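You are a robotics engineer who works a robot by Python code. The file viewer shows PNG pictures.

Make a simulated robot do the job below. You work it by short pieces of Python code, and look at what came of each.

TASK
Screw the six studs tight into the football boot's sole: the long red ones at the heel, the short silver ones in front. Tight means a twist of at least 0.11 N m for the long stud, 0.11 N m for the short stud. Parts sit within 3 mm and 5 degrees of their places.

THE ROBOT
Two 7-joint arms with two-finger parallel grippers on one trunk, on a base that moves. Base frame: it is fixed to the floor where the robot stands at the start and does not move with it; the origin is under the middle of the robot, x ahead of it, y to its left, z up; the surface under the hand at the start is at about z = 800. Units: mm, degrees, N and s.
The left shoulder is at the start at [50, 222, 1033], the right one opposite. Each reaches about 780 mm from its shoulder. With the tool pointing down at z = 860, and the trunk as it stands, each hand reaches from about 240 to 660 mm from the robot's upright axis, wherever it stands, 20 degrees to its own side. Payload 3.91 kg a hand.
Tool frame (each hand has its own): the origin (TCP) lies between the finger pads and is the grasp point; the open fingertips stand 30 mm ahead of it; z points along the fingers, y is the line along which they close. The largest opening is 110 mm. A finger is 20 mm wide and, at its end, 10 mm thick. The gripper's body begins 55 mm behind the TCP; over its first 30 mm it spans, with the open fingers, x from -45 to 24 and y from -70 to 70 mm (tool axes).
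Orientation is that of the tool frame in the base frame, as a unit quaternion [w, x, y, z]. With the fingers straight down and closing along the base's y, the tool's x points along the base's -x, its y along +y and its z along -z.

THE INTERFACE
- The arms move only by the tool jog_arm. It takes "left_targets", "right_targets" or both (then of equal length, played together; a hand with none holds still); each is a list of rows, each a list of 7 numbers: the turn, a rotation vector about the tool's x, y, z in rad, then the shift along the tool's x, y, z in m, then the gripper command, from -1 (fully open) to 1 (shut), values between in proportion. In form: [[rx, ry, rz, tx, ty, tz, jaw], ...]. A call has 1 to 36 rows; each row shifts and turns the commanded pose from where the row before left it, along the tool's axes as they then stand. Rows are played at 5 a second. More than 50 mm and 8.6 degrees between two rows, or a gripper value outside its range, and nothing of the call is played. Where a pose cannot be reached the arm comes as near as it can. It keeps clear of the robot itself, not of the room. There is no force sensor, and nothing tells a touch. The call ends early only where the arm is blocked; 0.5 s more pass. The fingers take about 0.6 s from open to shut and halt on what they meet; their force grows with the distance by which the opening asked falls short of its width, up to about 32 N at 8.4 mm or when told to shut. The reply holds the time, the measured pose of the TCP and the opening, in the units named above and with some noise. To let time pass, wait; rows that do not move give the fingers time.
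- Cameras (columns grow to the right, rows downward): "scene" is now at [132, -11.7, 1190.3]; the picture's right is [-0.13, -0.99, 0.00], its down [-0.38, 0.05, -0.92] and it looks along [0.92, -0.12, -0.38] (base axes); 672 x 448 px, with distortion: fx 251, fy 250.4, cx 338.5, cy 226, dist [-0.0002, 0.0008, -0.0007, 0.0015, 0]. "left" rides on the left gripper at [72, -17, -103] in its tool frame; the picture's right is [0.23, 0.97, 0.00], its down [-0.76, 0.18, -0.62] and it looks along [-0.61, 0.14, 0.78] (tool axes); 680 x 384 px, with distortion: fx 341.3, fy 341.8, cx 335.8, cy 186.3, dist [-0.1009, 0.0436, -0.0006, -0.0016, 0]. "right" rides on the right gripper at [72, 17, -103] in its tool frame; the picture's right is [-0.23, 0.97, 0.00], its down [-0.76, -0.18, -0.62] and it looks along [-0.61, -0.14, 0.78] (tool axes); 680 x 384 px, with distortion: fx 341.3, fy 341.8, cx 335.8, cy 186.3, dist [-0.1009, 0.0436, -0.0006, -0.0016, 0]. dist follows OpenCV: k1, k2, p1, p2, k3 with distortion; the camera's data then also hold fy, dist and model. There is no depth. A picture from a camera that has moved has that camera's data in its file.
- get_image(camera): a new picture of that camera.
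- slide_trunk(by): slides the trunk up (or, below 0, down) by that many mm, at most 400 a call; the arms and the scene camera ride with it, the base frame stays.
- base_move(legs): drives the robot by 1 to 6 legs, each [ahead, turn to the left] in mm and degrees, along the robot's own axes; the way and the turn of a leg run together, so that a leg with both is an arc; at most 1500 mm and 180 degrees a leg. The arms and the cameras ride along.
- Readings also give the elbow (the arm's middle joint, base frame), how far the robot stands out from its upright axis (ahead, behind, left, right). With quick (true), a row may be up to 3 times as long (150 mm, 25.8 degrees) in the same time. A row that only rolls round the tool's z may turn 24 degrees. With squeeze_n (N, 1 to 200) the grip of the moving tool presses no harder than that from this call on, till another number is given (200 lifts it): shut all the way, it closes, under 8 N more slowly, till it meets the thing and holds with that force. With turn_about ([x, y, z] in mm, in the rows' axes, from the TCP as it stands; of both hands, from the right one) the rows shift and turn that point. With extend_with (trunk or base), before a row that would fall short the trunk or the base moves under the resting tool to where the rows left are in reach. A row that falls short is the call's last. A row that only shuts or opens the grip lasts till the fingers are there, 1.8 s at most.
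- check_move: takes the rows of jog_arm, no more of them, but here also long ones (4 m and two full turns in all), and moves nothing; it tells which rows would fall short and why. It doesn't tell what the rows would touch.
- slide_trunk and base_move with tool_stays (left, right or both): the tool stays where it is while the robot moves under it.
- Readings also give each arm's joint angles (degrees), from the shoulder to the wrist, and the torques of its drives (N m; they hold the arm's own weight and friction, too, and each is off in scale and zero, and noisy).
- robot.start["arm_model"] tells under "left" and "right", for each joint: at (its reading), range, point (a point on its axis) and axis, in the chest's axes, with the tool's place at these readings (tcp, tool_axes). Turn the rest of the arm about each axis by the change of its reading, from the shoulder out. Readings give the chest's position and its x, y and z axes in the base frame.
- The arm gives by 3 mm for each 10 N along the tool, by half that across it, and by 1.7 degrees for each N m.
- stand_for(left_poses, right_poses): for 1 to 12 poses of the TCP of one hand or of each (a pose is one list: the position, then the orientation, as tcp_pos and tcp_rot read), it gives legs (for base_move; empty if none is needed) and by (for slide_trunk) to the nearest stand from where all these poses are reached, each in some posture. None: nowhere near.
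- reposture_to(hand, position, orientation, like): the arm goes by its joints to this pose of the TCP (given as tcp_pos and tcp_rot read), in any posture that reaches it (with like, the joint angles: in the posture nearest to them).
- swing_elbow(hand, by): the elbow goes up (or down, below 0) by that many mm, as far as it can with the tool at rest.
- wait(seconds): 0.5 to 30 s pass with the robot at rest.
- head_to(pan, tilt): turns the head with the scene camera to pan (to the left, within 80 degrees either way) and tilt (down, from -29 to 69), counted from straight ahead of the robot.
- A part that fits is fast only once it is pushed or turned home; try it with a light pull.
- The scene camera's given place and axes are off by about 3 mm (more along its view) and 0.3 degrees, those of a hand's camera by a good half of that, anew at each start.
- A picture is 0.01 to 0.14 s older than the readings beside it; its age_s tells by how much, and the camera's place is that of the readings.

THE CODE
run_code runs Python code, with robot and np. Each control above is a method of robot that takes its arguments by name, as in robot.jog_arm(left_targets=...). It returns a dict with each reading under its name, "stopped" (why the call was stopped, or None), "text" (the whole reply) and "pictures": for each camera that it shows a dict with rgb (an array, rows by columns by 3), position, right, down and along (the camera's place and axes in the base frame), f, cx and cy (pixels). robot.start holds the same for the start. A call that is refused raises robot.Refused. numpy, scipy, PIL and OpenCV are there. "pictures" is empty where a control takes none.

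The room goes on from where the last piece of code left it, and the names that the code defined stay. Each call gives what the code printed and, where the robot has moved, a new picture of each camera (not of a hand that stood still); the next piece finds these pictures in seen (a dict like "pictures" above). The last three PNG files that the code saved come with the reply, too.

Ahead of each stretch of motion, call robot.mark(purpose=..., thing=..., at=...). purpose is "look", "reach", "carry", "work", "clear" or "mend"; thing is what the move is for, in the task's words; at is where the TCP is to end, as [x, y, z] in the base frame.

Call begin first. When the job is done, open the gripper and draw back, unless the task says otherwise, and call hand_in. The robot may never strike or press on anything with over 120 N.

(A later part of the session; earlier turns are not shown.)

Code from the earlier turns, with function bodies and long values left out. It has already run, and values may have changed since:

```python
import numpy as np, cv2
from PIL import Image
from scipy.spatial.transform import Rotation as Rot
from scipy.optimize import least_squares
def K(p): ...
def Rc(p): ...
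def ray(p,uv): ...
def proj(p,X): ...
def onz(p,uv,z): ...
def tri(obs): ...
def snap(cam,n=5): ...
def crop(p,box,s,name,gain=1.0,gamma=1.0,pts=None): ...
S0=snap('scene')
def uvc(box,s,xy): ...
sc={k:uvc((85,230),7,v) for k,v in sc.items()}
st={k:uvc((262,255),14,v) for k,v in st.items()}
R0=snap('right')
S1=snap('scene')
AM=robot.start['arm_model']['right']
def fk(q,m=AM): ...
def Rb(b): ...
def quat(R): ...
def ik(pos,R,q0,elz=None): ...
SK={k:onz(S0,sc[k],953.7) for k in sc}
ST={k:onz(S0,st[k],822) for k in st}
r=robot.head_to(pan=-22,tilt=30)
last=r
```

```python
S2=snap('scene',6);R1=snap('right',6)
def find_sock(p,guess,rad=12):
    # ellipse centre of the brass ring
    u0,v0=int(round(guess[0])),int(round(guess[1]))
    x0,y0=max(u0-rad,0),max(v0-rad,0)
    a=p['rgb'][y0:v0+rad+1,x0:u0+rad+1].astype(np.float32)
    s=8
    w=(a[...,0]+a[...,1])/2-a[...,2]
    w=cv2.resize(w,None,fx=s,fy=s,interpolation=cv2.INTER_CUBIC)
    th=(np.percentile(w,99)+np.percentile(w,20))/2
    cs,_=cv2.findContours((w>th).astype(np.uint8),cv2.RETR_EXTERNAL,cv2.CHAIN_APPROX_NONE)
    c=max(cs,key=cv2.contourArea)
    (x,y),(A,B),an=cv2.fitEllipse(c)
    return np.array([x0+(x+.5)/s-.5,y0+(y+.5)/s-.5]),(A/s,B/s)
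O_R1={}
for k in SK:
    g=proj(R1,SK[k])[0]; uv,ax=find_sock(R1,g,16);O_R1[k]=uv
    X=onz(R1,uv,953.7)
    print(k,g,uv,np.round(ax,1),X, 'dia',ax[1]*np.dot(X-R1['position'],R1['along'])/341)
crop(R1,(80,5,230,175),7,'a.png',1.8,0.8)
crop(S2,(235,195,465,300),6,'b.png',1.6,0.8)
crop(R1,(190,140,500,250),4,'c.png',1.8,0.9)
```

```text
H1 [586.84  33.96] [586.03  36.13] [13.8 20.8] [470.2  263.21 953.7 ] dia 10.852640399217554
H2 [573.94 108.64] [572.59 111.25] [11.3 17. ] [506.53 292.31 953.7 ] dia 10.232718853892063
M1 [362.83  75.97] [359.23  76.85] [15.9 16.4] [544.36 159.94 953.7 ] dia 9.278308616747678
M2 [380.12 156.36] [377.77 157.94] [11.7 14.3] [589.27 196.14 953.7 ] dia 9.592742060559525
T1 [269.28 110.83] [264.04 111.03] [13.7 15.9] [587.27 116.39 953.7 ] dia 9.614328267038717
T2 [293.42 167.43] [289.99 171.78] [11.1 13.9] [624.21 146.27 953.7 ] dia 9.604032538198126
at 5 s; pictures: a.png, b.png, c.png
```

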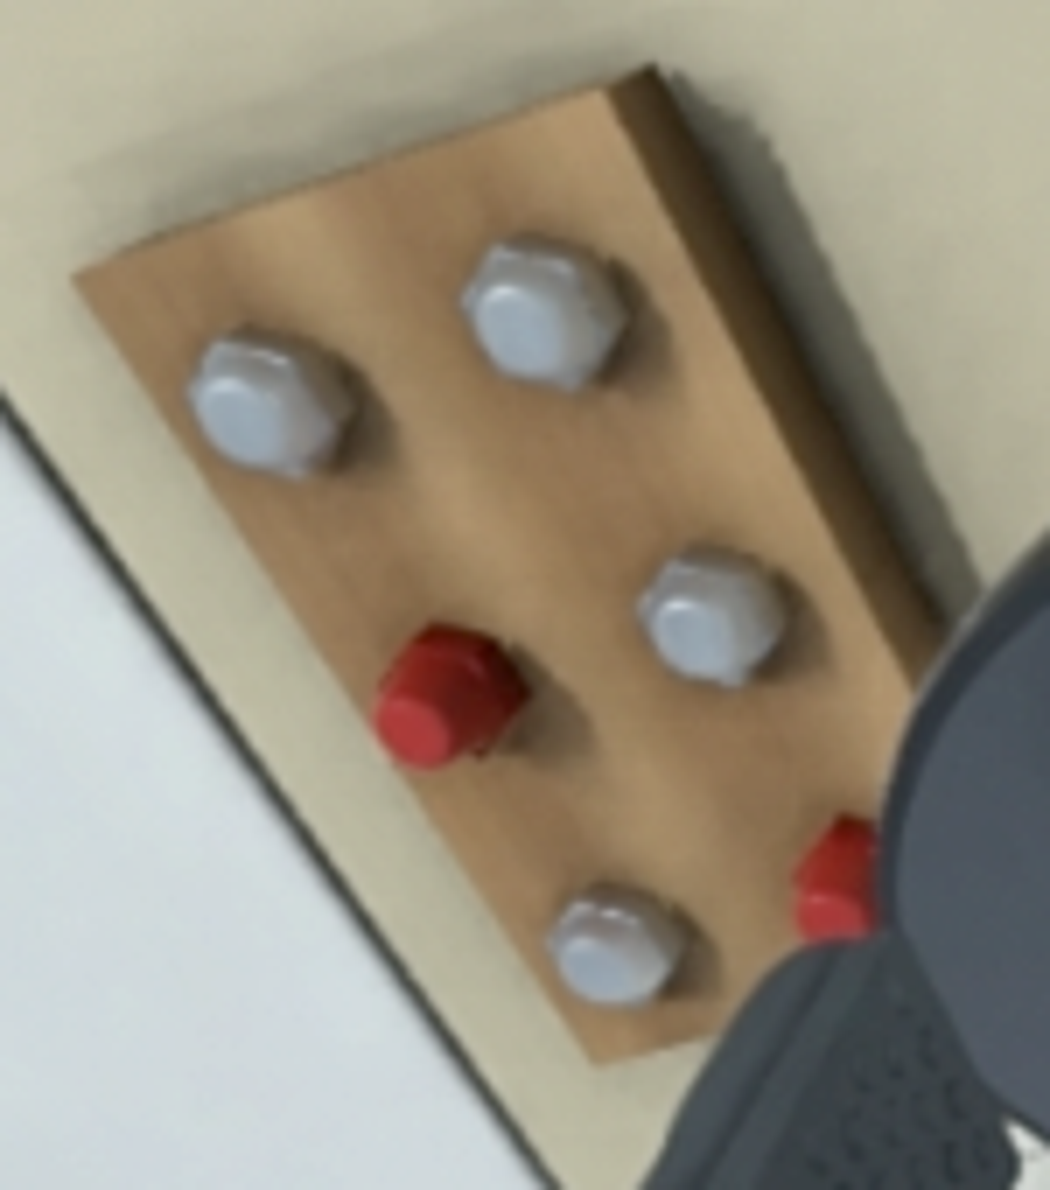

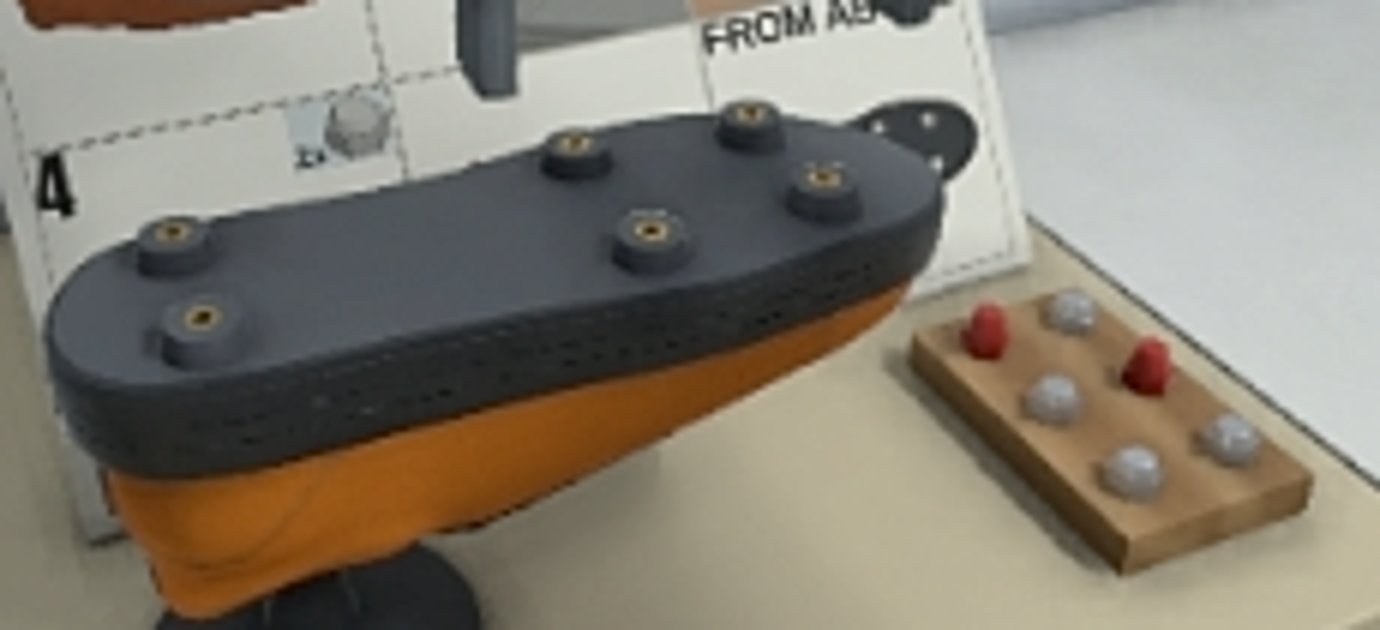

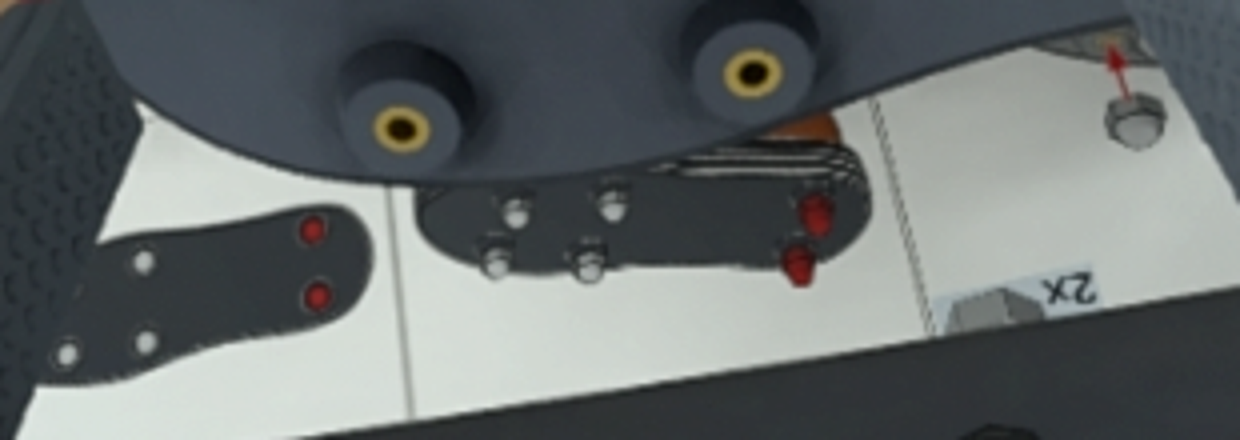

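```python
bR=lambda xy:uvc((80,5),7,xy); bS=lambda xy:uvc((235,195),6,xy)
for n,a,b in [('NL',(608,88),(1128,540)),('NR',(73,275),(1312,475)),('NLbot',(657,65),(1126,574)),('r2top',(413,728),(1155,345)),('r1top',(833,920),(990,309)),('s1top',(518,320),(1137,458)),('s3top',(237,415),(1238,425)),('s2top',(690,630),(1057,386)),('s4top',(595,965),(1076,298))]:
    print(n,tri([(R1,bR(a)),(S2,bS(b))]))
for k,b in {'H1':(203,317),'H2':(172,232),'M1':(651,231),'M2':(575,142),'T1':(825,178),'T2':(749,111)}.items():
    print(k,tri([(R1,O_R1[k]),(S2,bS(b))]))
for uv in [(206,128),(210,105),(212,145),(225,85),(228,168)]: print(uv,onz(R1,uv,943))
print(R1['position'],R1['right'],R1['down'],R1['along'])
```

```text
NL (array([606.88,   6.29, 815.85]), [1.1633163595884024, 1.1633163595885327])
NR (array([659.44, -58.51, 816.38]), [1.7166999932000624, 1.7166999932001972])
NLbot (array([607.97,   5.21, 798.92]), [0.13597966058299873, 0.13597966058298178])
r2top (array([698.35,  -1.68, 835.7 ]), [1.1196561890867789, 1.1196561890868828])
r1top (array([705.63,  60.98, 836.03]), [1.065087291176215, 1.0650872911763003])
s1top (array([635.36,   4.51, 829.6 ]), [1.74782347827356, 1.7478234782734567])
s3top (array([663.51, -30.53, 829.9 ]), [1.1986228600311688, 1.198622860031223])
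s2top (array([670.57,  32.68, 829.59]), [1.7811251846470944, 1.7811251846470955])
s4top (array([732.98,  26.88, 829.87]), [1.5834017677302348, 1.583401767730302])
H1 (array([470.23, 262.79, 953.38]), [0.5344211600024994, 0.5344211600025246])
H2 (array([506.63, 292.68, 952.76]), [0.3634232573787254, 0.3634232573786393])
M1 (array([545.04, 160.82, 951.46]), [0.379777139216384, 0.37977713921635414])
M2 (array([590.42, 197.4 , 951.66]), [0.395409709831387, 0.39540970983136836])
T1 (array([587.95, 117.06, 952.13]), [0.6994905050969903, 0.6994905050970001])
T2 (array([624.94, 147.49, 952.51]), [1.0588800963442075, 1.0588800963442173])
(206, 128) [620.76  83.83 943.  ]
(210, 105) [602.91  82.91 943.  ]
(212, 145) [632.49  90.35 943.  ]
(225, 85) [585.77  88.78 943.  ]
(228, 168) [647.36 105.22 943.  ]
[ 484.3  118.5 1144. ] [-0.41  0.91 -0.  ] [0.71 0.32 0.62] [ 0.57  0.25 -0.78]
at 5 s; pictures: none, as the robot has not moved
```

```python
def Rq(q): return Rot.from_quat([q[1],q[2],q[3],q[0]]).as_matrix()
def bearing(R): return np.degrees(np.arctan2(R[1,0],R[0,0]))
def jawcmd(w): return float(np.clip(1-2*w/110.,-1,1))
def mkrows(start,poses,jaws):
    p,R=start;rows=[]
    for (p2,R2),j in zip(poses,jaws):
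        rv=Rot.from_matrix(R.T@R2).as_rotvec();t=R.T@(np.array(p2)-p)/1000
        rows.append([*map(float,rv),*map(float,t),float(j)]);p,R=np.array(p2,float),R2
    return rows
def ease(n):
    t=np.arange(1,n+1)/n
    return 0.5*t+0.5*(t*t*(3-2*t))
def bez(pts,t):
    pts=[np.array(p,float) for p in pts]
    while len(pts)>1: pts=[a*(1-t)+b*t for a,b in zip(pts[:-1],pts[1:])]
    return pts[0]
def stud_pts(c,th,af,h1,rb,rt,h):
    a=np.radians(th+30+60*np.arange(6));R=af/np.sqrt(3)
    hx=np.array([[c[0]+R*np.cos(t),c[1]+R*np.sin(t),c[2]+z] for z in (0,h1) for t in a])
    b=np.linspace(0,2*np.pi,32,endpoint=False)
    cn=np.array([[c[0]+r*np.cos(t),c[1]+r*np.sin(t),c[2]+z] for r,z in ((rb,h1),(rt,h)) for t in b])
    return hx,cn
def sil(p,box,s,*args):
    m=np.zeros(((box[3]-box[1])*s,(box[2]-box[0])*s),np.uint8)
    for P3 in stud_pts(*args):
        uv=(proj(p,P3)-[box[0],box[1]]+.5)*s-.5
        cv2.fillConvexPoly(m,cv2.convexHull((uv*16).round().astype(np.int32)),255,cv2.LINE_AA,4)
    return cv2.resize(m.astype(np.float32)/255,(box[2]-box[0],box[3]-box[1]),interpolation=cv2.INTER_AREA)
crop(R1,(125,85,165,125),20,'a.png',2.0,0.7)
crop(R1,(100,30,180,85),14,'b.png',1.8,0.9)
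cur=(np.array(last['right_tcp_pos']),Rq(last['right_tcp_rot']));b0=bearing(cur[1])%360
print(b0)
n=11;E=ease(n)
poses=[(bez([cur[0],[690,8,1050],[698.5,-1.5,1010],[698.5,-1.5,893]],t),Rb(b0)) for t in E]
rows=mkrows(cur,poses,[jawcmd(110-(110-36)*min(1,t*1.6)) for t in E])
print(np.array([p for p,_ in poses]))
print(robot.check_move(right_targets=rows))
```

```text
217.34120160376924
[[ 575.07  126.11 1041.39]
 [ 601.46   98.95 1041.39]
 [ 627.91   71.71 1038.83]
 [ 651.31   47.57 1032.49]
 [ 669.86   28.38 1021.51]
 [ 683.02   14.73 1005.57]
 [ 691.29    6.11  985.08]
 [ 695.76    1.42  961.25]
 [ 697.75   -0.69  936.09]
 [ 698.39   -1.38  912.29]
 [ 698.5    -1.5   893.  ]]
{'stopped': None, 'text': 'every row is in reach', 'every row is in reach': '', 'pictures': {}}
at 5 s; pictures: scene, a.png, b.png
```

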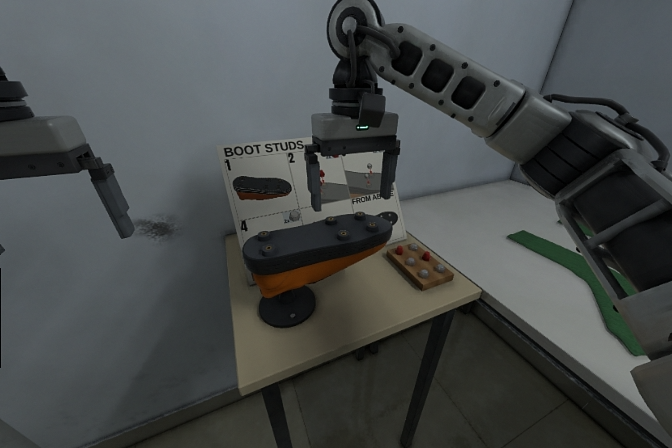

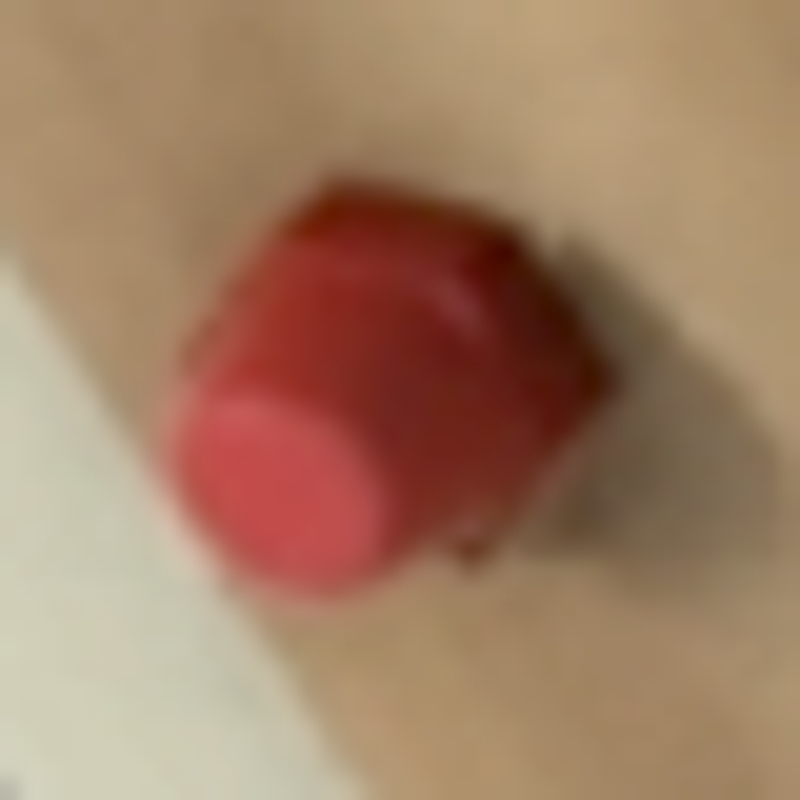

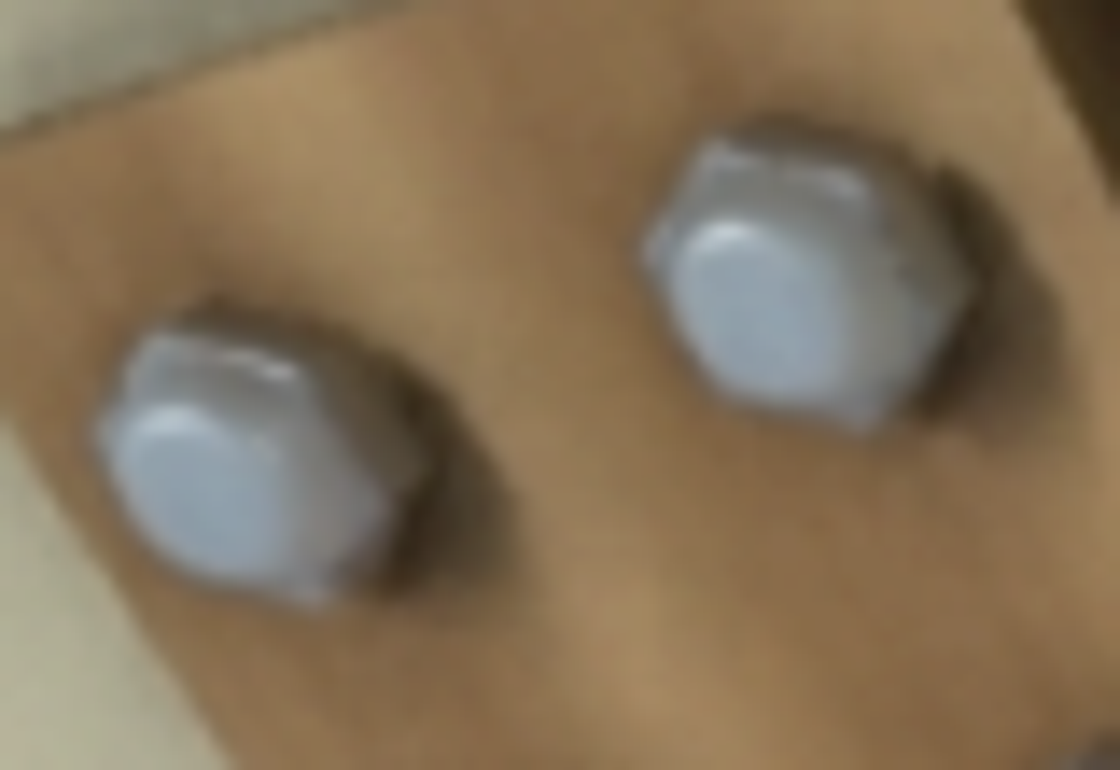

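```python
V=[onz(R1,uvc((125,85),20,xy),816) for xy in [(335,172),(515,222),(620,375)]]
for v in V: print(v, np.degrees(np.arctan2(v[1]+1.7,v[0]-698.4)), np.hypot(v[1]+1.7,v[0]-698.4))
V=[onz(R1,uvc((100,30),14,xy),823) for xy in [(640,255),(712,140),(862,180),(940,305),(872,432)]]
for v in V: print(v, np.degrees(np.arctan2(v[1]-4.5,v[0]-635.4)), np.hypot(v[1]-4.5,v[0]-635.4))
```

```text
[693.12  -9.41 816.  ] -124.38227420017442 9.345667141984286
[692.23  -0.21 816.  ] 166.40527702175882 6.343040774702568
[698.96   5.99 816.  ] 85.8175989178347 7.70852698856938
[639.91  -7.4  823.  ] -69.25864850870083 12.72659212798203
[630.26  -3.68 823.  ] -122.13801697395918 9.657562898955343
[629.01   6.02 823.  ] 166.64355265317317 6.566299613388065
[635.38  12.05 823.  ] 90.18454056301125 7.551443816763489
[646.01   8.87 823.  ] 22.37382730132587 11.469478838317427
at 5 s; pictures: none, as the robot has not moved
```

```python
LOG=[]
def show(r):
    R=Rq(r['right_tcp_rot'])
    print('t',r['time'],'stop',r['stopped'],'pos',r['right_tcp_pos'],'b %.2f'%(bearing(R)%360),'z',R[:2,2].round(4)*57.3,'w',r['right_grip_width'],'q',r['right_joint angles'],'tq',r['right_joint torques'],'chest',r['chest position'])
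C={'p':cur[0].copy(),'b':b0,'j':-1.0,'R':cur[1].copy()}
def play(poses,jaws,**kw):
    # poses: list of (pos, bearing)
    global last
    rows=mkrows((C['p'],C['R']),[(p,Rb(b)) for p,b in poses],jaws)
    r=robot.jog_arm(right_targets=rows,**kw)
    C['p']=np.array(poses[-1][0],float);C['b']=poses[-1][1];C['R']=Rb(C['b']);C['j']=jaws[-1]
    last=r;LOG.append({k:v for k,v in r.items() if k!='pictures'});show(r)
    return r
robot.mark(purpose="reach",thing="first long red stud",at=[699.5,-2.3,847.5])
n=11;E=ease(n)
poses=[(bez([cur[0],[690,8,1050],[699.5,-2.3,1010],[699.5,-2.3,890]],t),b0+(219.5-b0)*t) for t in E]
r=play(poses,[jawcmd(110-(110-36)*min(1,t*1.6)) for t in E])
print(r['text'])
R2=snap('right',6);S3=snap('scene',4)
print(R2['position'])
crop(R2,(200,0,480,240),4,'a.png',1.8,0.8)
```

```text
t 7.6 stop None pos [698.1, -1.6, 888.1] b 219.26 z [-0.04  0.11] w 36.0 q [102.1, 61.4, -99.1, 80.3, -84.5, 92.5, -163.3] tq [12.53, -1.27, 5.38, -1.14, 0.03, 0.1, -0.1] chest [70.1, 23.8, 1032.8]
time: 7.6
left_tcp_pos: [337.5, 440.3, 1047.3]
left_tcp_rot: [0.0, -0.32, 0.948, 0.0]
left_grip_width: 110.2
left_joint angles: [106.5, 33.1, -75.1, 83.0, -78.0, 115.0, -125.5]
left_joint torques: [12.56, -0.28, 4.63, -1.83, 0.16, 0.26, 0.0]
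left_elbow: [82.7, 494.0, 1112.1]
right_tcp_pos: [698.1, -1.6, 888.1]
right_tcp_rot: [0.0, -0.336, 0.942, 0.001]
right_grip_width: 36.0
right_joint angles: [102.1, 61.4, -99.1, 80.3, -84.5, 92.5, -163.3]
right_joint torques: [12.53, -1.27, 5.38, -1.14, 0.03, 0.1, -0.1]
right_elbow: [520.6, -228.1, 1065.9]
right joints allow a turn about the tool's z of: [330.0, 0.0]
trunk travel left (down, up): [-275.0, 207.0]
robot x, y, heading: [69.2, 22.2, 37.6]
stands out: [532.0, 293.0, 438.0, 534.0]
chest position: [70.1, 23.8, 1032.8]
chest axes: [[0.7955, 0.6059, 0.0], [-0.6059, 0.7955, 0.0001], [0.0, -0.0001, 1.0]]
head pan, tilt: [-21.9, 30.0]
[633.3 -34.5 991.6]
at 8 s; pictures: scene, right, a.png
```

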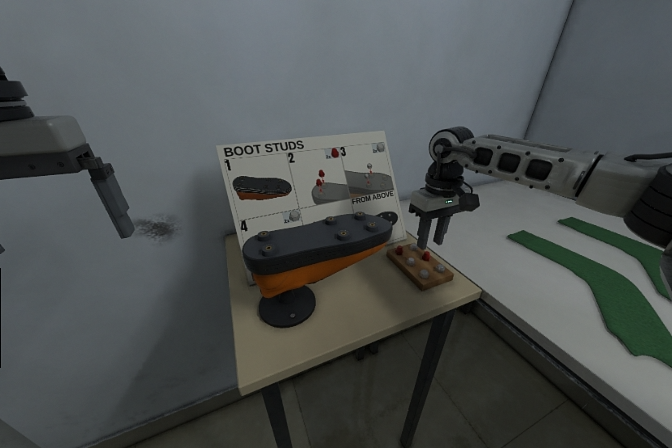

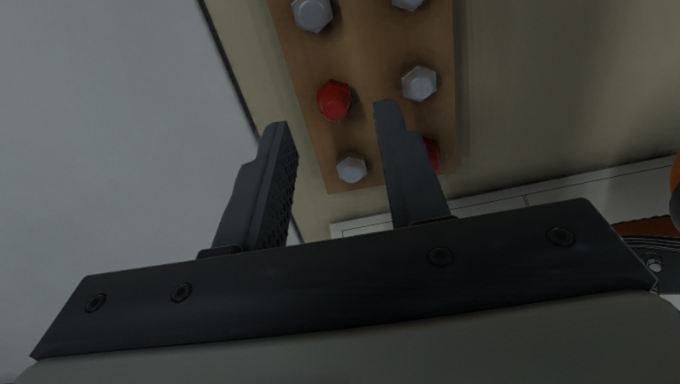

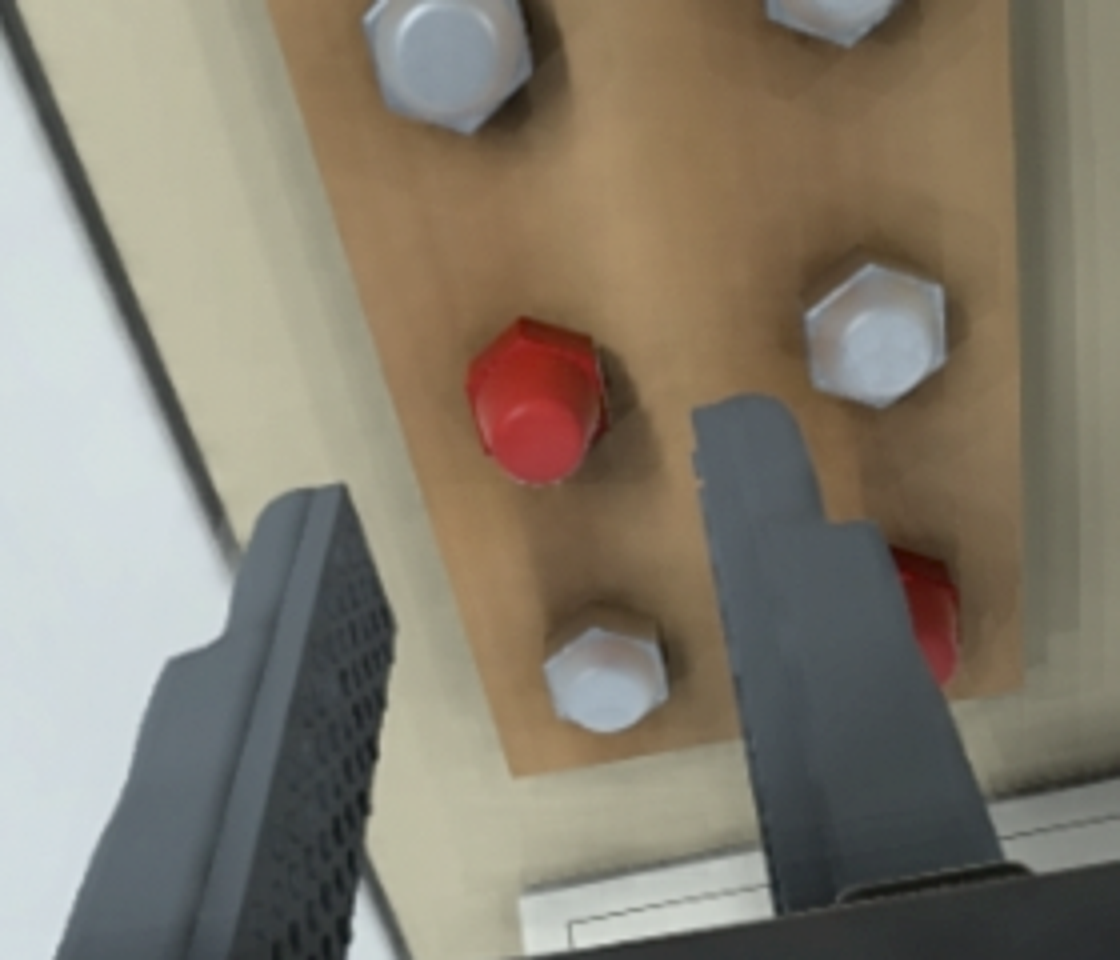

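```python
def mount(p,r):
    R=Rq(r['right_tcp_rot']);return R.T@(p['position']-r['right_tcp_pos']),R.T@Rc(p)
print(mount(R2,last)); print(mount(robot.start['pictures']['right'],robot.start))
Rm=mount(R2,last)[1]
CT=dict(R2);CT['position']=np.array([72,17,-103.]);CT['right'],CT['down'],CT['along']=Rm.T
pts=proj(CT,[[10,-18,30],[-10,-18,30],[10,18,30],[-10,18,30],[0,0,30]])
print(pts)
crop(R2,(260,70,420,180),8,'a.png',2.2,0.8,pts=pts)
pts=proj(CT,[[10,-55,30],[-10,-55,30],[10,55,30],[-10,55,30]]);print(pts)
crop(R0,(180,120,250,190),10,'b.png',2.2,0.8,pts=pts)
crop(R0,(440,65,510,135),10,'c.png',2.2,0.8,pts=pts)
```

```text
(array([  70.92,   15.73, -103.52]), array([[-0.23, -0.76, -0.61],
       [ 0.97, -0.18, -0.14],
       [-0.  , -0.62,  0.78]]))
(array([  72.29,   17.4 , -102.84]), array([[-0.23, -0.76, -0.61],
       [ 0.97, -0.18, -0.14],
       [ 0.  , -0.62,  0.78]]))
[[289.55 118.11]
 [302.75 155.83]
 [371.89 100.35]
 [379.3  140.6 ]
 [335.45 129.51]]
[[211.61 135.71]
 [229.69 170.69]
 [460.84  82.1 ]
 [461.57 124.61]]
at 8 s; pictures: a.png, b.png, c.png
```

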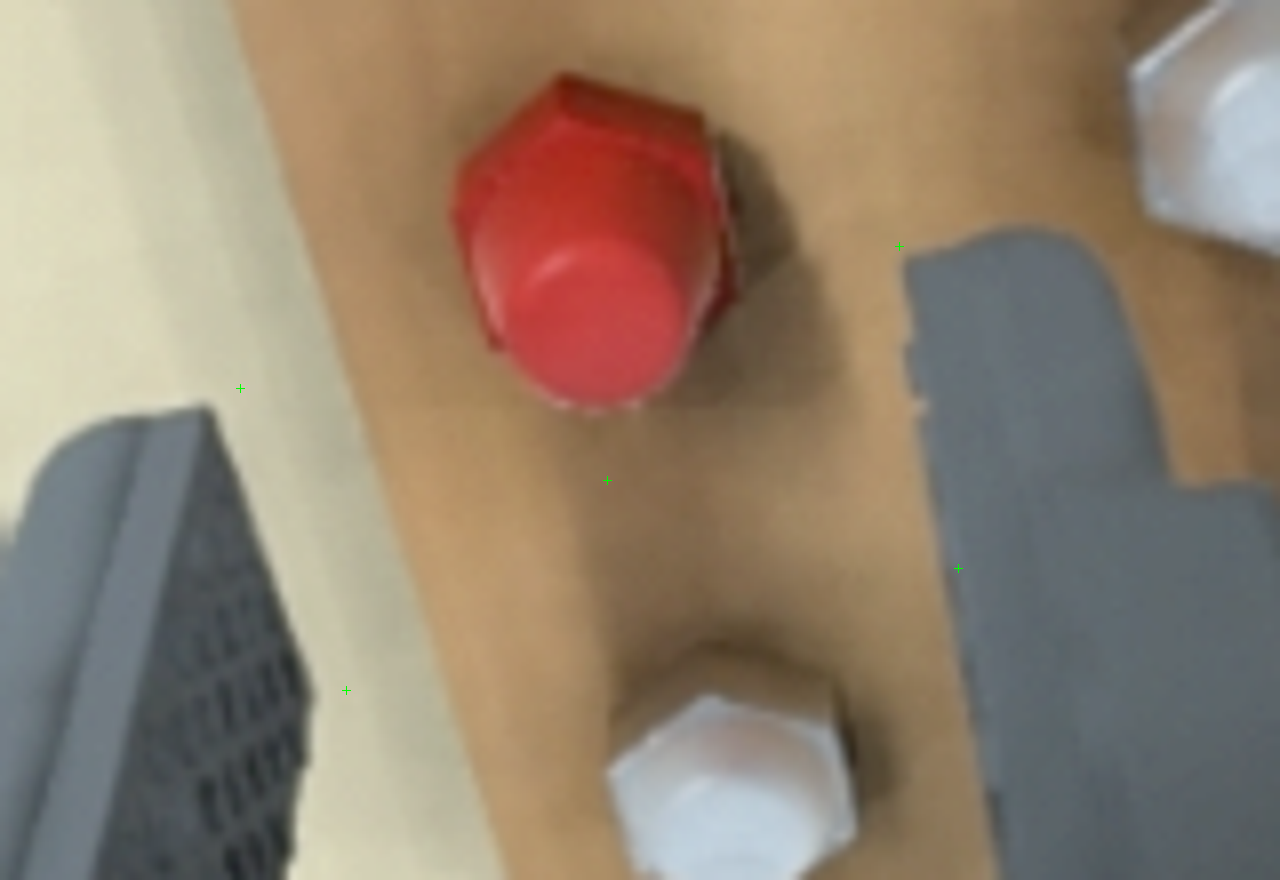

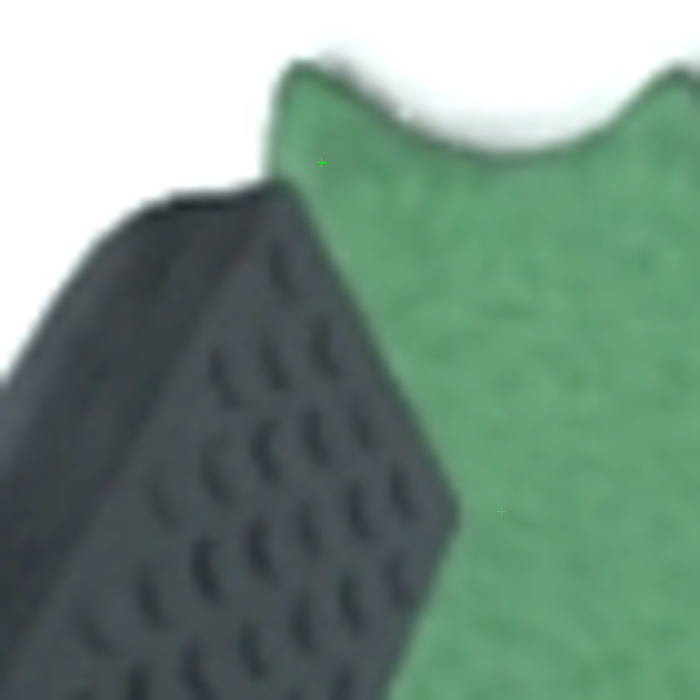

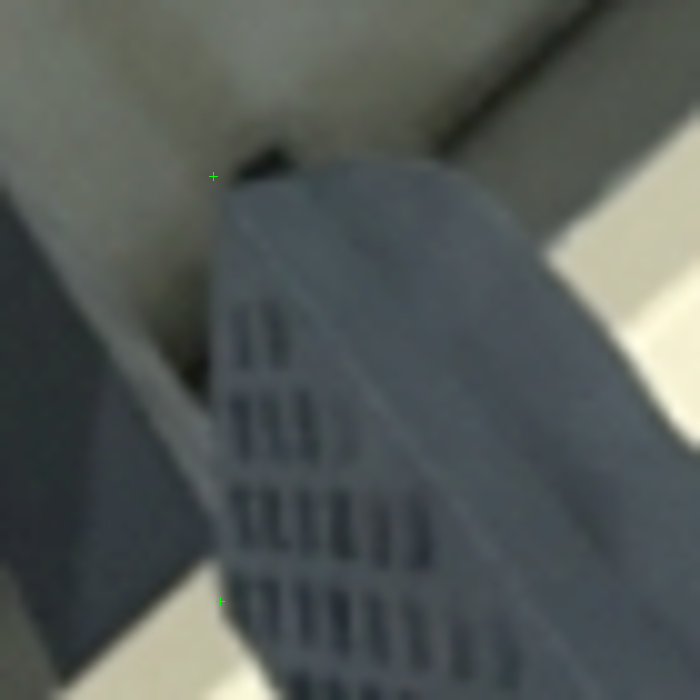

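```python
obsF=[((1,-1,36),uvc((260,70),8,(208,407))),((-1,-1,36),uvc((260,70),8,(314,695))),((1,1,36),uvc((260,70),8,(905,260))),
((1,-1,110),uvc((180,120),10,(288,180))),((-1,-1,110),uvc((180,120),10,(461,515))),((1,1,110),uvc((440,65),10,(222,195))),((-1,1,110),uvc((440,65),10,(222,605)))]
def camT(x):
    c=dict(CT);c['position']=np.array([72,17,-103.])+x[:3];M=Rot.from_rotvec(np.radians(x[3:6])).as_matrix()@Rm
    c['right'],c['down'],c['along']=M.T;return c
def resF(x):
    c=camT(x);r=[]
    for (sx,sy,w),uv in obsF: r+=list((proj(c,[sx*(10+x[7]),sy*(w/2+x[6]),30])[0]-uv)/0.5)
    return r+list(x[:3]/1.5)+list(x[3:6]/0.17)+[x[6]/2,x[7]/1]
s=least_squares(resF,np.zeros(8));print(s.x,np.round(s.fun,1));XM=s.x.copy()
b2=lambda xy:uvc((200,0),4,xy)
for n,a,b in [('FR',(600,1067),b2((512,777))),('r2top',(413,728),uvc((260,70),8,(595,322))),('s3top',(237,415),b2((447,55))),('s2top',(690,630),b2((884,353))),('s4top',(595,965),b2((607,699)))]:
    print(n,tri([(R1,bR(a)),(R2,b)]))
print('r2 base vtx',tri([(R1,uvc((125,85),20,(335,172))),(R2,uvc((260,70),8,(566,72)))]))
print('r2 base vtx',tri([(R1,uvc((125,85),20,(515,222))),(R2,uvc((260,70),8,(703,112)))]))
def redness(p,box):
    a=p['rgb'][box[1]:box[3],box[0]:box[2]].astype(float)+3
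    return (a[...,0]-a[...,1])/(a[...,0]+a[...,1])
box=(305,70,365,130);rd=redness(R2,box);print(np.percentile(rd,[5,30,50,70,80,90,99]))
Image.fromarray(np.clip(rd*400,0,255).astype(np.uint8)).resize((720,720),Image.NEAREST).save('a.png')
```

```text
[ 0.33  0.79  0.15  0.04  0.   -0.15  1.04 -0.38] [ 0.4 -0.1 -0.3  0.2 -0.1 -0.2 -0.2  0.2  0.2  0.3 -0.5 -0.   0.5 -0.4  0.2  0.5  0.1  0.3  0.  -0.9  0.5 -0.4]
FR (array([765.3 ,  24.65, 817.03]), [0.7830795835326722, 0.7830795835325783])
r2top (array([700.01,  -2.43, 836.2 ]), [1.24850983396153, 1.2485098339616445])
s3top (array([665.01, -30.64, 830.77]), [1.567324841487597, 1.567324841487758])
s2top (array([672.32,  31.71, 830.79]), [1.6290129344040978, 1.6290129344041753])
s4top (array([734.39,  25.71, 831.26]), [1.3358922114808667, 1.3358922114805358])
r2 base vtx (array([692.77,  -8.16, 818.38]), [1.0982857285303111, 1.0982857285301815])
r2 base vtx (array([691.29,   1.11, 818.95]), [0.8680264021045752, 0.8680264021046944])
[0.11 0.13 0.14 0.31 0.51 0.57 0.64]
at 8 s; pictures: a.png
```

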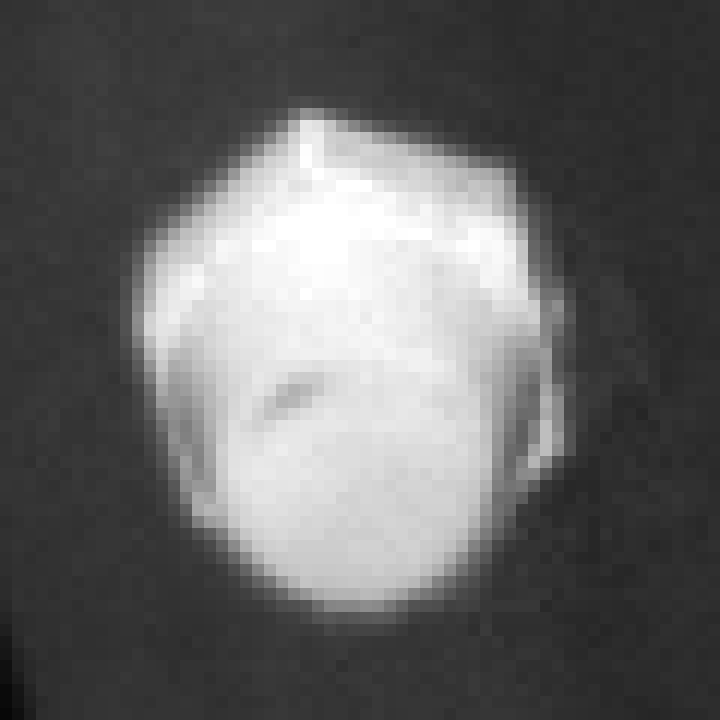

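```python
from scipy.optimize import minimize
from scipy.ndimage import gaussian_filter
def view(p,pos,b):
    # camera placed by calibrated mount at tool pose (pos,b)
    c=camT(XM);R=Rb(b) if np.isscalar(b) else b
    q=dict(p);q['position']=np.array(pos,float)+R@c['position'];M=R@Rc(c);q['right'],q['down'],q['along']=M.T;return q
V2=view(R2,[0,0,0],219.5)
zb=(816.5-991.6)+V2['position'][2];print('base z rel TCP',zb)
bb=lambda xy:uvc((260,70),8,xy)
# hex vertices: (index, level, pixel)
def fitv(x,af=None):
    c=[x[0],x[1],zb];hx,cn=stud_pts(c,x[2],x[3],x[4],7.5,5,x[5]);r=[]
    for i,xy in [(0,(566,72)),(5,(703,112)),(1,(459,172)),(6,(569,115)),(11,(714,152)),(10,(738,295)),(8,(490,349)),(7,(455,216))]:
        r+=list(proj(V2,hx[i])[0]-bb(xy))
    r+=list(proj(V2,[x[0],x[1],zb+x[5]])[0]-bb((595,322)))
    return r
s=least_squares(fitv,[0,0,190,17,6,19]);print(s.x,np.round(s.fun,1))
x=s.x;hx,cn=stud_pts([x[0],x[1],zb],x[2],x[3],x[4],7.5,5.4,x[5])
crop(R2,(305,70,365,130),16,'a.png',2.2,0.8,pts=np.vstack([proj(V2,hx),proj(V2,cn[::2])]))
```

```text
base z rel TCP -72.24959407907635
[  1.73   1.1  189.62  17.11   7.29  17.37] [-0.2  0.1  0.5  0.3 -0.  -0.3 -0.7 -0.1 -0.5  0.6  0.4 -0.1  0.3 -0.2 -0.1 -0.3  0.4  0. ]
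at 8 s; pictures: a.png
```

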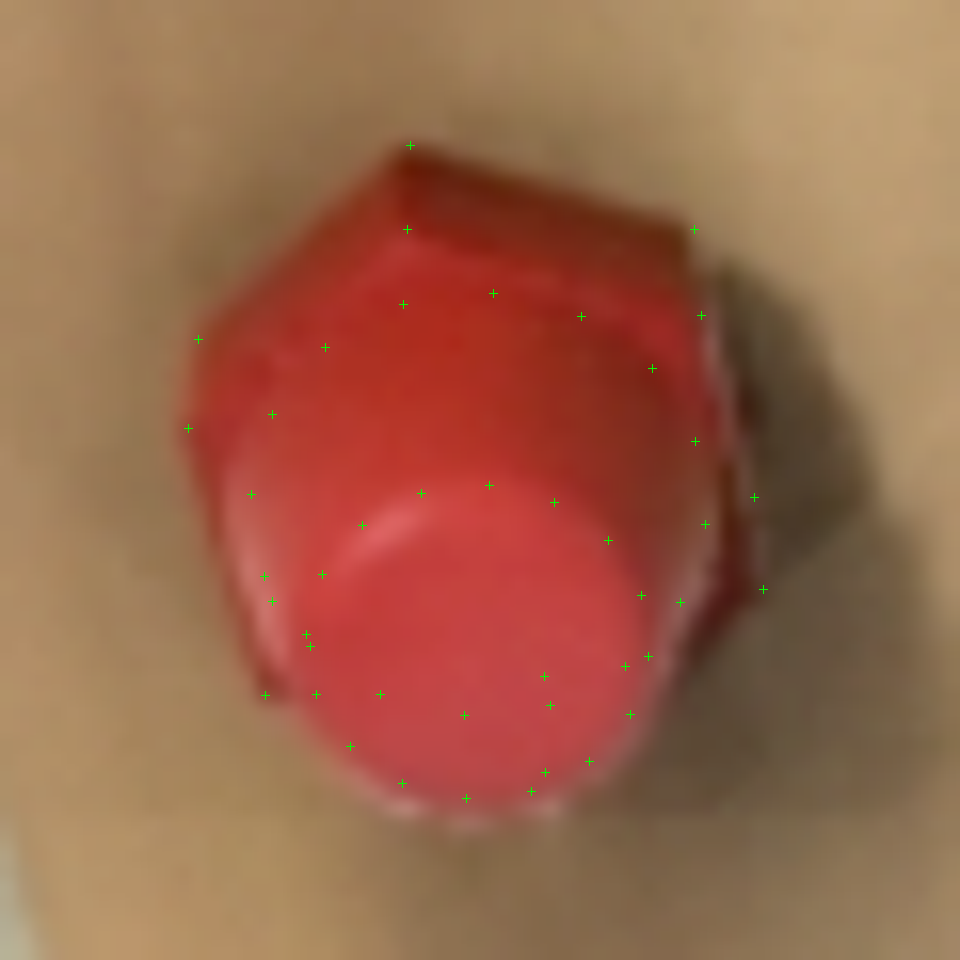

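```python
p0=C['p'].copy();tgt=p0+[1.7,1.1,-40.7]
E=[0.3,0.62,0.87,1.0]
poses=[(bez([p0,tgt+[0,0,20],tgt],t),219.5) for t in E]
r=play(poses+[(tgt,219.5)],[jawcmd(33),jawcmd(30),jawcmd(28),jawcmd(28),1])
R3=snap('right',6);S4=snap('scene',4)
print(R3['position'],C['p'])
crop(R3,(275,75,395,185),8,'a.png',2.2,0.8)
crop(S4,(380,215,470,295),10,'b.png',1.8,0.8)
```

```text
t 9.2 stop None pos [700.5, -0.9, 848.3] b 219.37 z [-0.11 -0.04] w 15.9 q [97.6, 61.6, -100.0, 80.5, -85.7, 87.4, -163.5] tq [12.05, -0.77, 5.38, -1.56, -0.06, 0.18, -0.05] chest [70.0, 23.9, 1032.8]
[634.  -35.1 952.8] [701.2  -1.2 849.3]
at 9 s; pictures: scene, right, a.png, b.png
```

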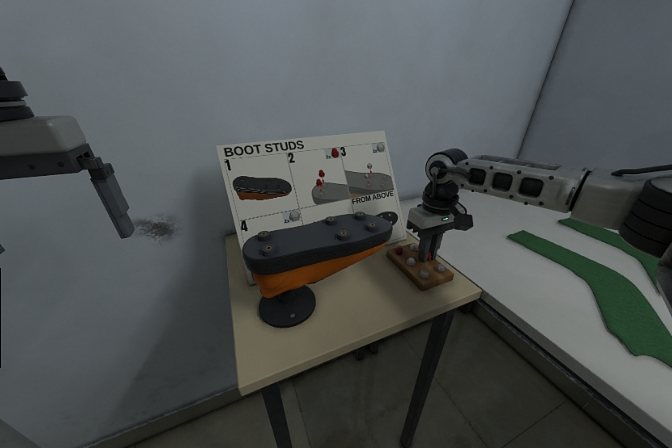

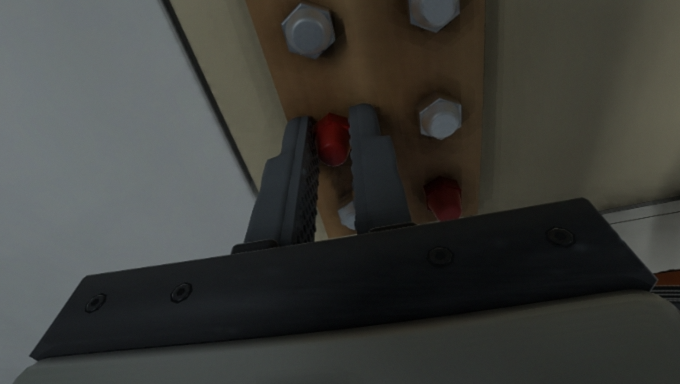

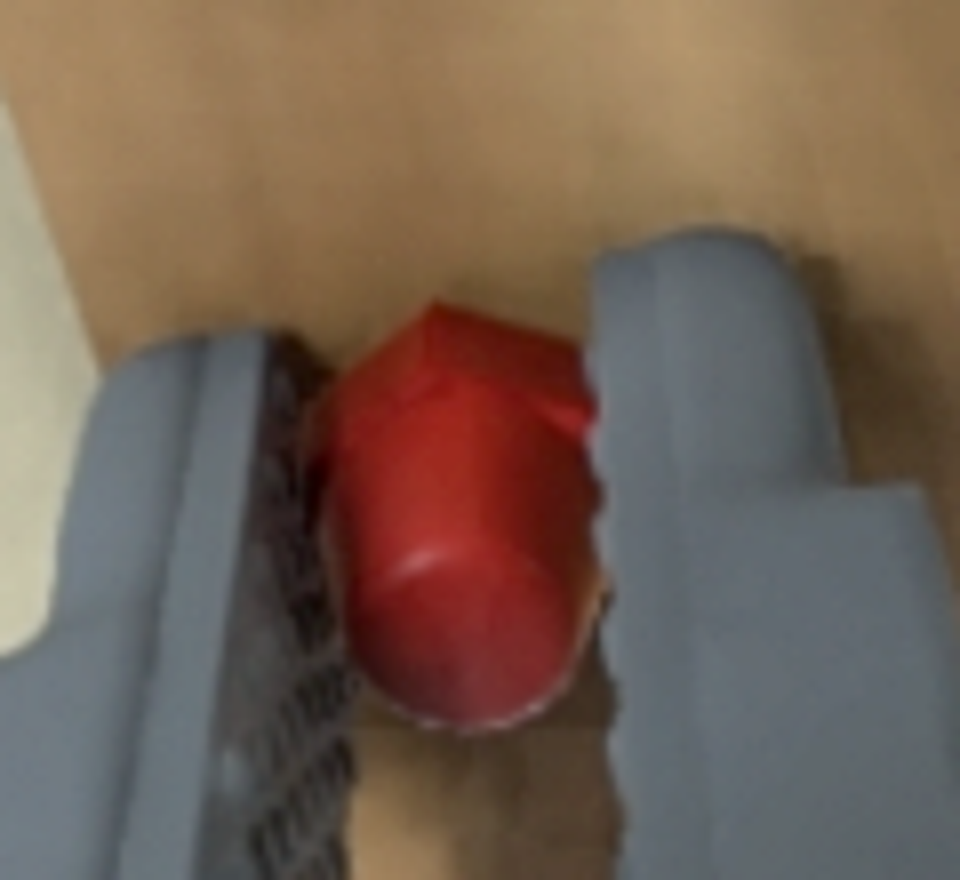

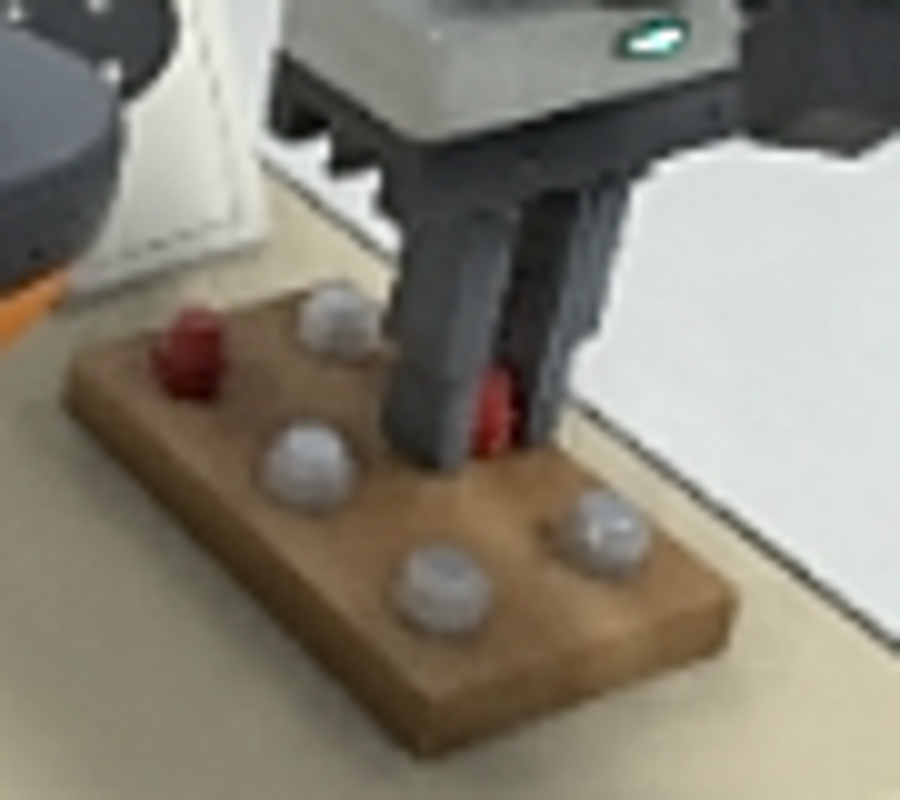

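```python
SK={'H1':np.array([470.2,263.0,953.]),'H2':np.array([506.6,292.5,953.]),'M1':np.array([544.7,160.4,953.]),'M2':np.array([589.8,196.8,953.]),'T1':np.array([587.6,116.8,953.]),'T2':np.array([624.6,147.0,953.])}
from scipy.interpolate import CubicSpline, PchipInterpolator
def curve(pts,vmax=38,v0=7,v1=8,acc=9):
    # smooth path through pts, sampled with a ramped speed (mm per row); returns points and progress 0..1
    pts=np.array(pts,float);d=np.r_[0,np.cumsum(np.linalg.norm(np.diff(pts,axis=0),axis=1))]
    f=PchipInterpolator(d,pts);ss=np.linspace(0,d[-1],600);X=f(ss)
    L=np.r_[0,np.cumsum(np.linalg.norm(np.diff(X,axis=0),axis=1))]
    for n in range(1,60):
        v=np.minimum(vmax,np.minimum(v0+acc*np.arange(n),v1+acc*np.arange(n)[::-1]))
        if v.sum()>=L[-1]:break
    s=np.cumsum(v)/v.sum()*L[-1]
    return np.array([np.interp(s,L,X[:,i]) for i in range(3)]).T,s/L[-1]
def sstep(u,a,b): t=np.clip((u-a)/(b-a),0,1);return t*t*(3-2*t)
p0=C['p'].copy();hov=SK['H2']+[0,0,69]
X,u=curve([p0,p0+[0,0,25],p0+[0,0,50],[690,10,975],[655,60,1025],[590,165,1035],[530,258,1032],hov])
B=219.5+(250-219.5)*sstep(u,0.3,0.95)
print(np.c_[X,B])
poses=list(zip(X,B))
print(robot.check_move(right_targets=mkrows((C['p'],C['R']),[(p,Rb(b)) for p,b in poses],[1]*len(poses)))['text'])
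robot.mark(purpose="carry",thing="first long red stud to the far heel socket",at=list(SK['H2']+[0,0,38]))
r=play(poses,[1]*len(poses))
print(r['text'])
R4=snap('right',6);S5=snap('scene',6)
print(R4['position'],C['p'])
crop(R4,(275,50,395,185),8,'a.png',2.2,0.8)
crop(S5,(235,185,305,265),12,'b.png',1.8,0.8)
```

```text
[[ 701.2    -1.2   855.98  219.5 ]
 [ 701.2    -1.2   871.26  219.5 ]
 [ 701.2    -1.2   895.12  219.5 ]
 [ 699.36    0.53  927.44  219.5 ]
 [ 693.17    6.66  962.61  219.5 ]
 [ 682.22   20.06  994.11  219.52]
 [ 666.33   43.07 1016.99  220.91]
 [ 647.3    71.81 1027.27  224.07]
 [ 628.3   102.41 1031.53  228.47]
 [ 609.54  133.35 1034.07  233.54]
 [ 590.5   164.21 1035.    238.74]
 [ 571.05  194.83 1034.7   243.52]
 [ 551.43  225.33 1033.77  247.32]
 [ 533.15  253.25 1032.31  249.49]
 [ 519.51  273.62 1028.83  250.  ]
 [ 510.73  286.49 1024.25  250.  ]
 [ 506.6   292.5  1022.    250.  ]]
every row is in reach
t 13.1 stop None pos [507.5, 292.1, 1021.3] b 249.96 z [-0.06  0.09] w 15.8 q [111.3, 11.3, -90.2, 61.9, -73.1, 103.1, -160.2] tq [16.07, 1.51, 4.52, -2.01, 0.05, 0.07, -0.12] chest [70.1, 23.8, 1032.4]
time: 13.1
left_tcp_pos: [337.5, 440.3, 1047.3]
left_tcp_rot: [0.0, -0.32, 0.948, 0.0]
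left_grip_width: 110.2
left_joint angles: [106.6, 33.0, -75.1, 83.0, -78.0, 115.0, -125.5]
left_joint torques: [12.47, 0.21, 4.74, -2.01, 0.15, 0.24, 0.0]
left_elbow: [82.7, 494.0, 1112.1]
right_tcp_pos: [507.5, 292.1, 1021.3]
right_tcp_rot: [0.0, -0.573, 0.819, 0.001]
right_grip_width: 15.8
right_joint angles: [111.3, 11.3, -90.2, 61.9, -73.1, 103.1, -160.2]
right_joint torques: [16.07, 1.51, 4.52, -2.01, 0.05, 0.07, -0.12]
right_elbow: [485.9, 14.6, 1140.6]
right joints allow a turn about the tool's z of: [350.0, -10.0]
trunk travel left (down, up): [-275.0, 207.0]
robot x, y, heading: [69.2, 22.2, 37.6]
stands out: [561.0, 293.0, 438.0, 323.0]
chest position: [70.1, 23.8, 1032.4]
chest axes: [[0.7955, 0.6059, 0.0], [-0.6059, 0.7955, 0.0], [0.0, 0.0, 1.0]]
head pan, tilt: [-21.9, 30.0]
[ 466.3  229.7 1125.1] [ 506.6  292.5 1022. ]
at 13 s; pictures: scene, right, a.png, b.png
```

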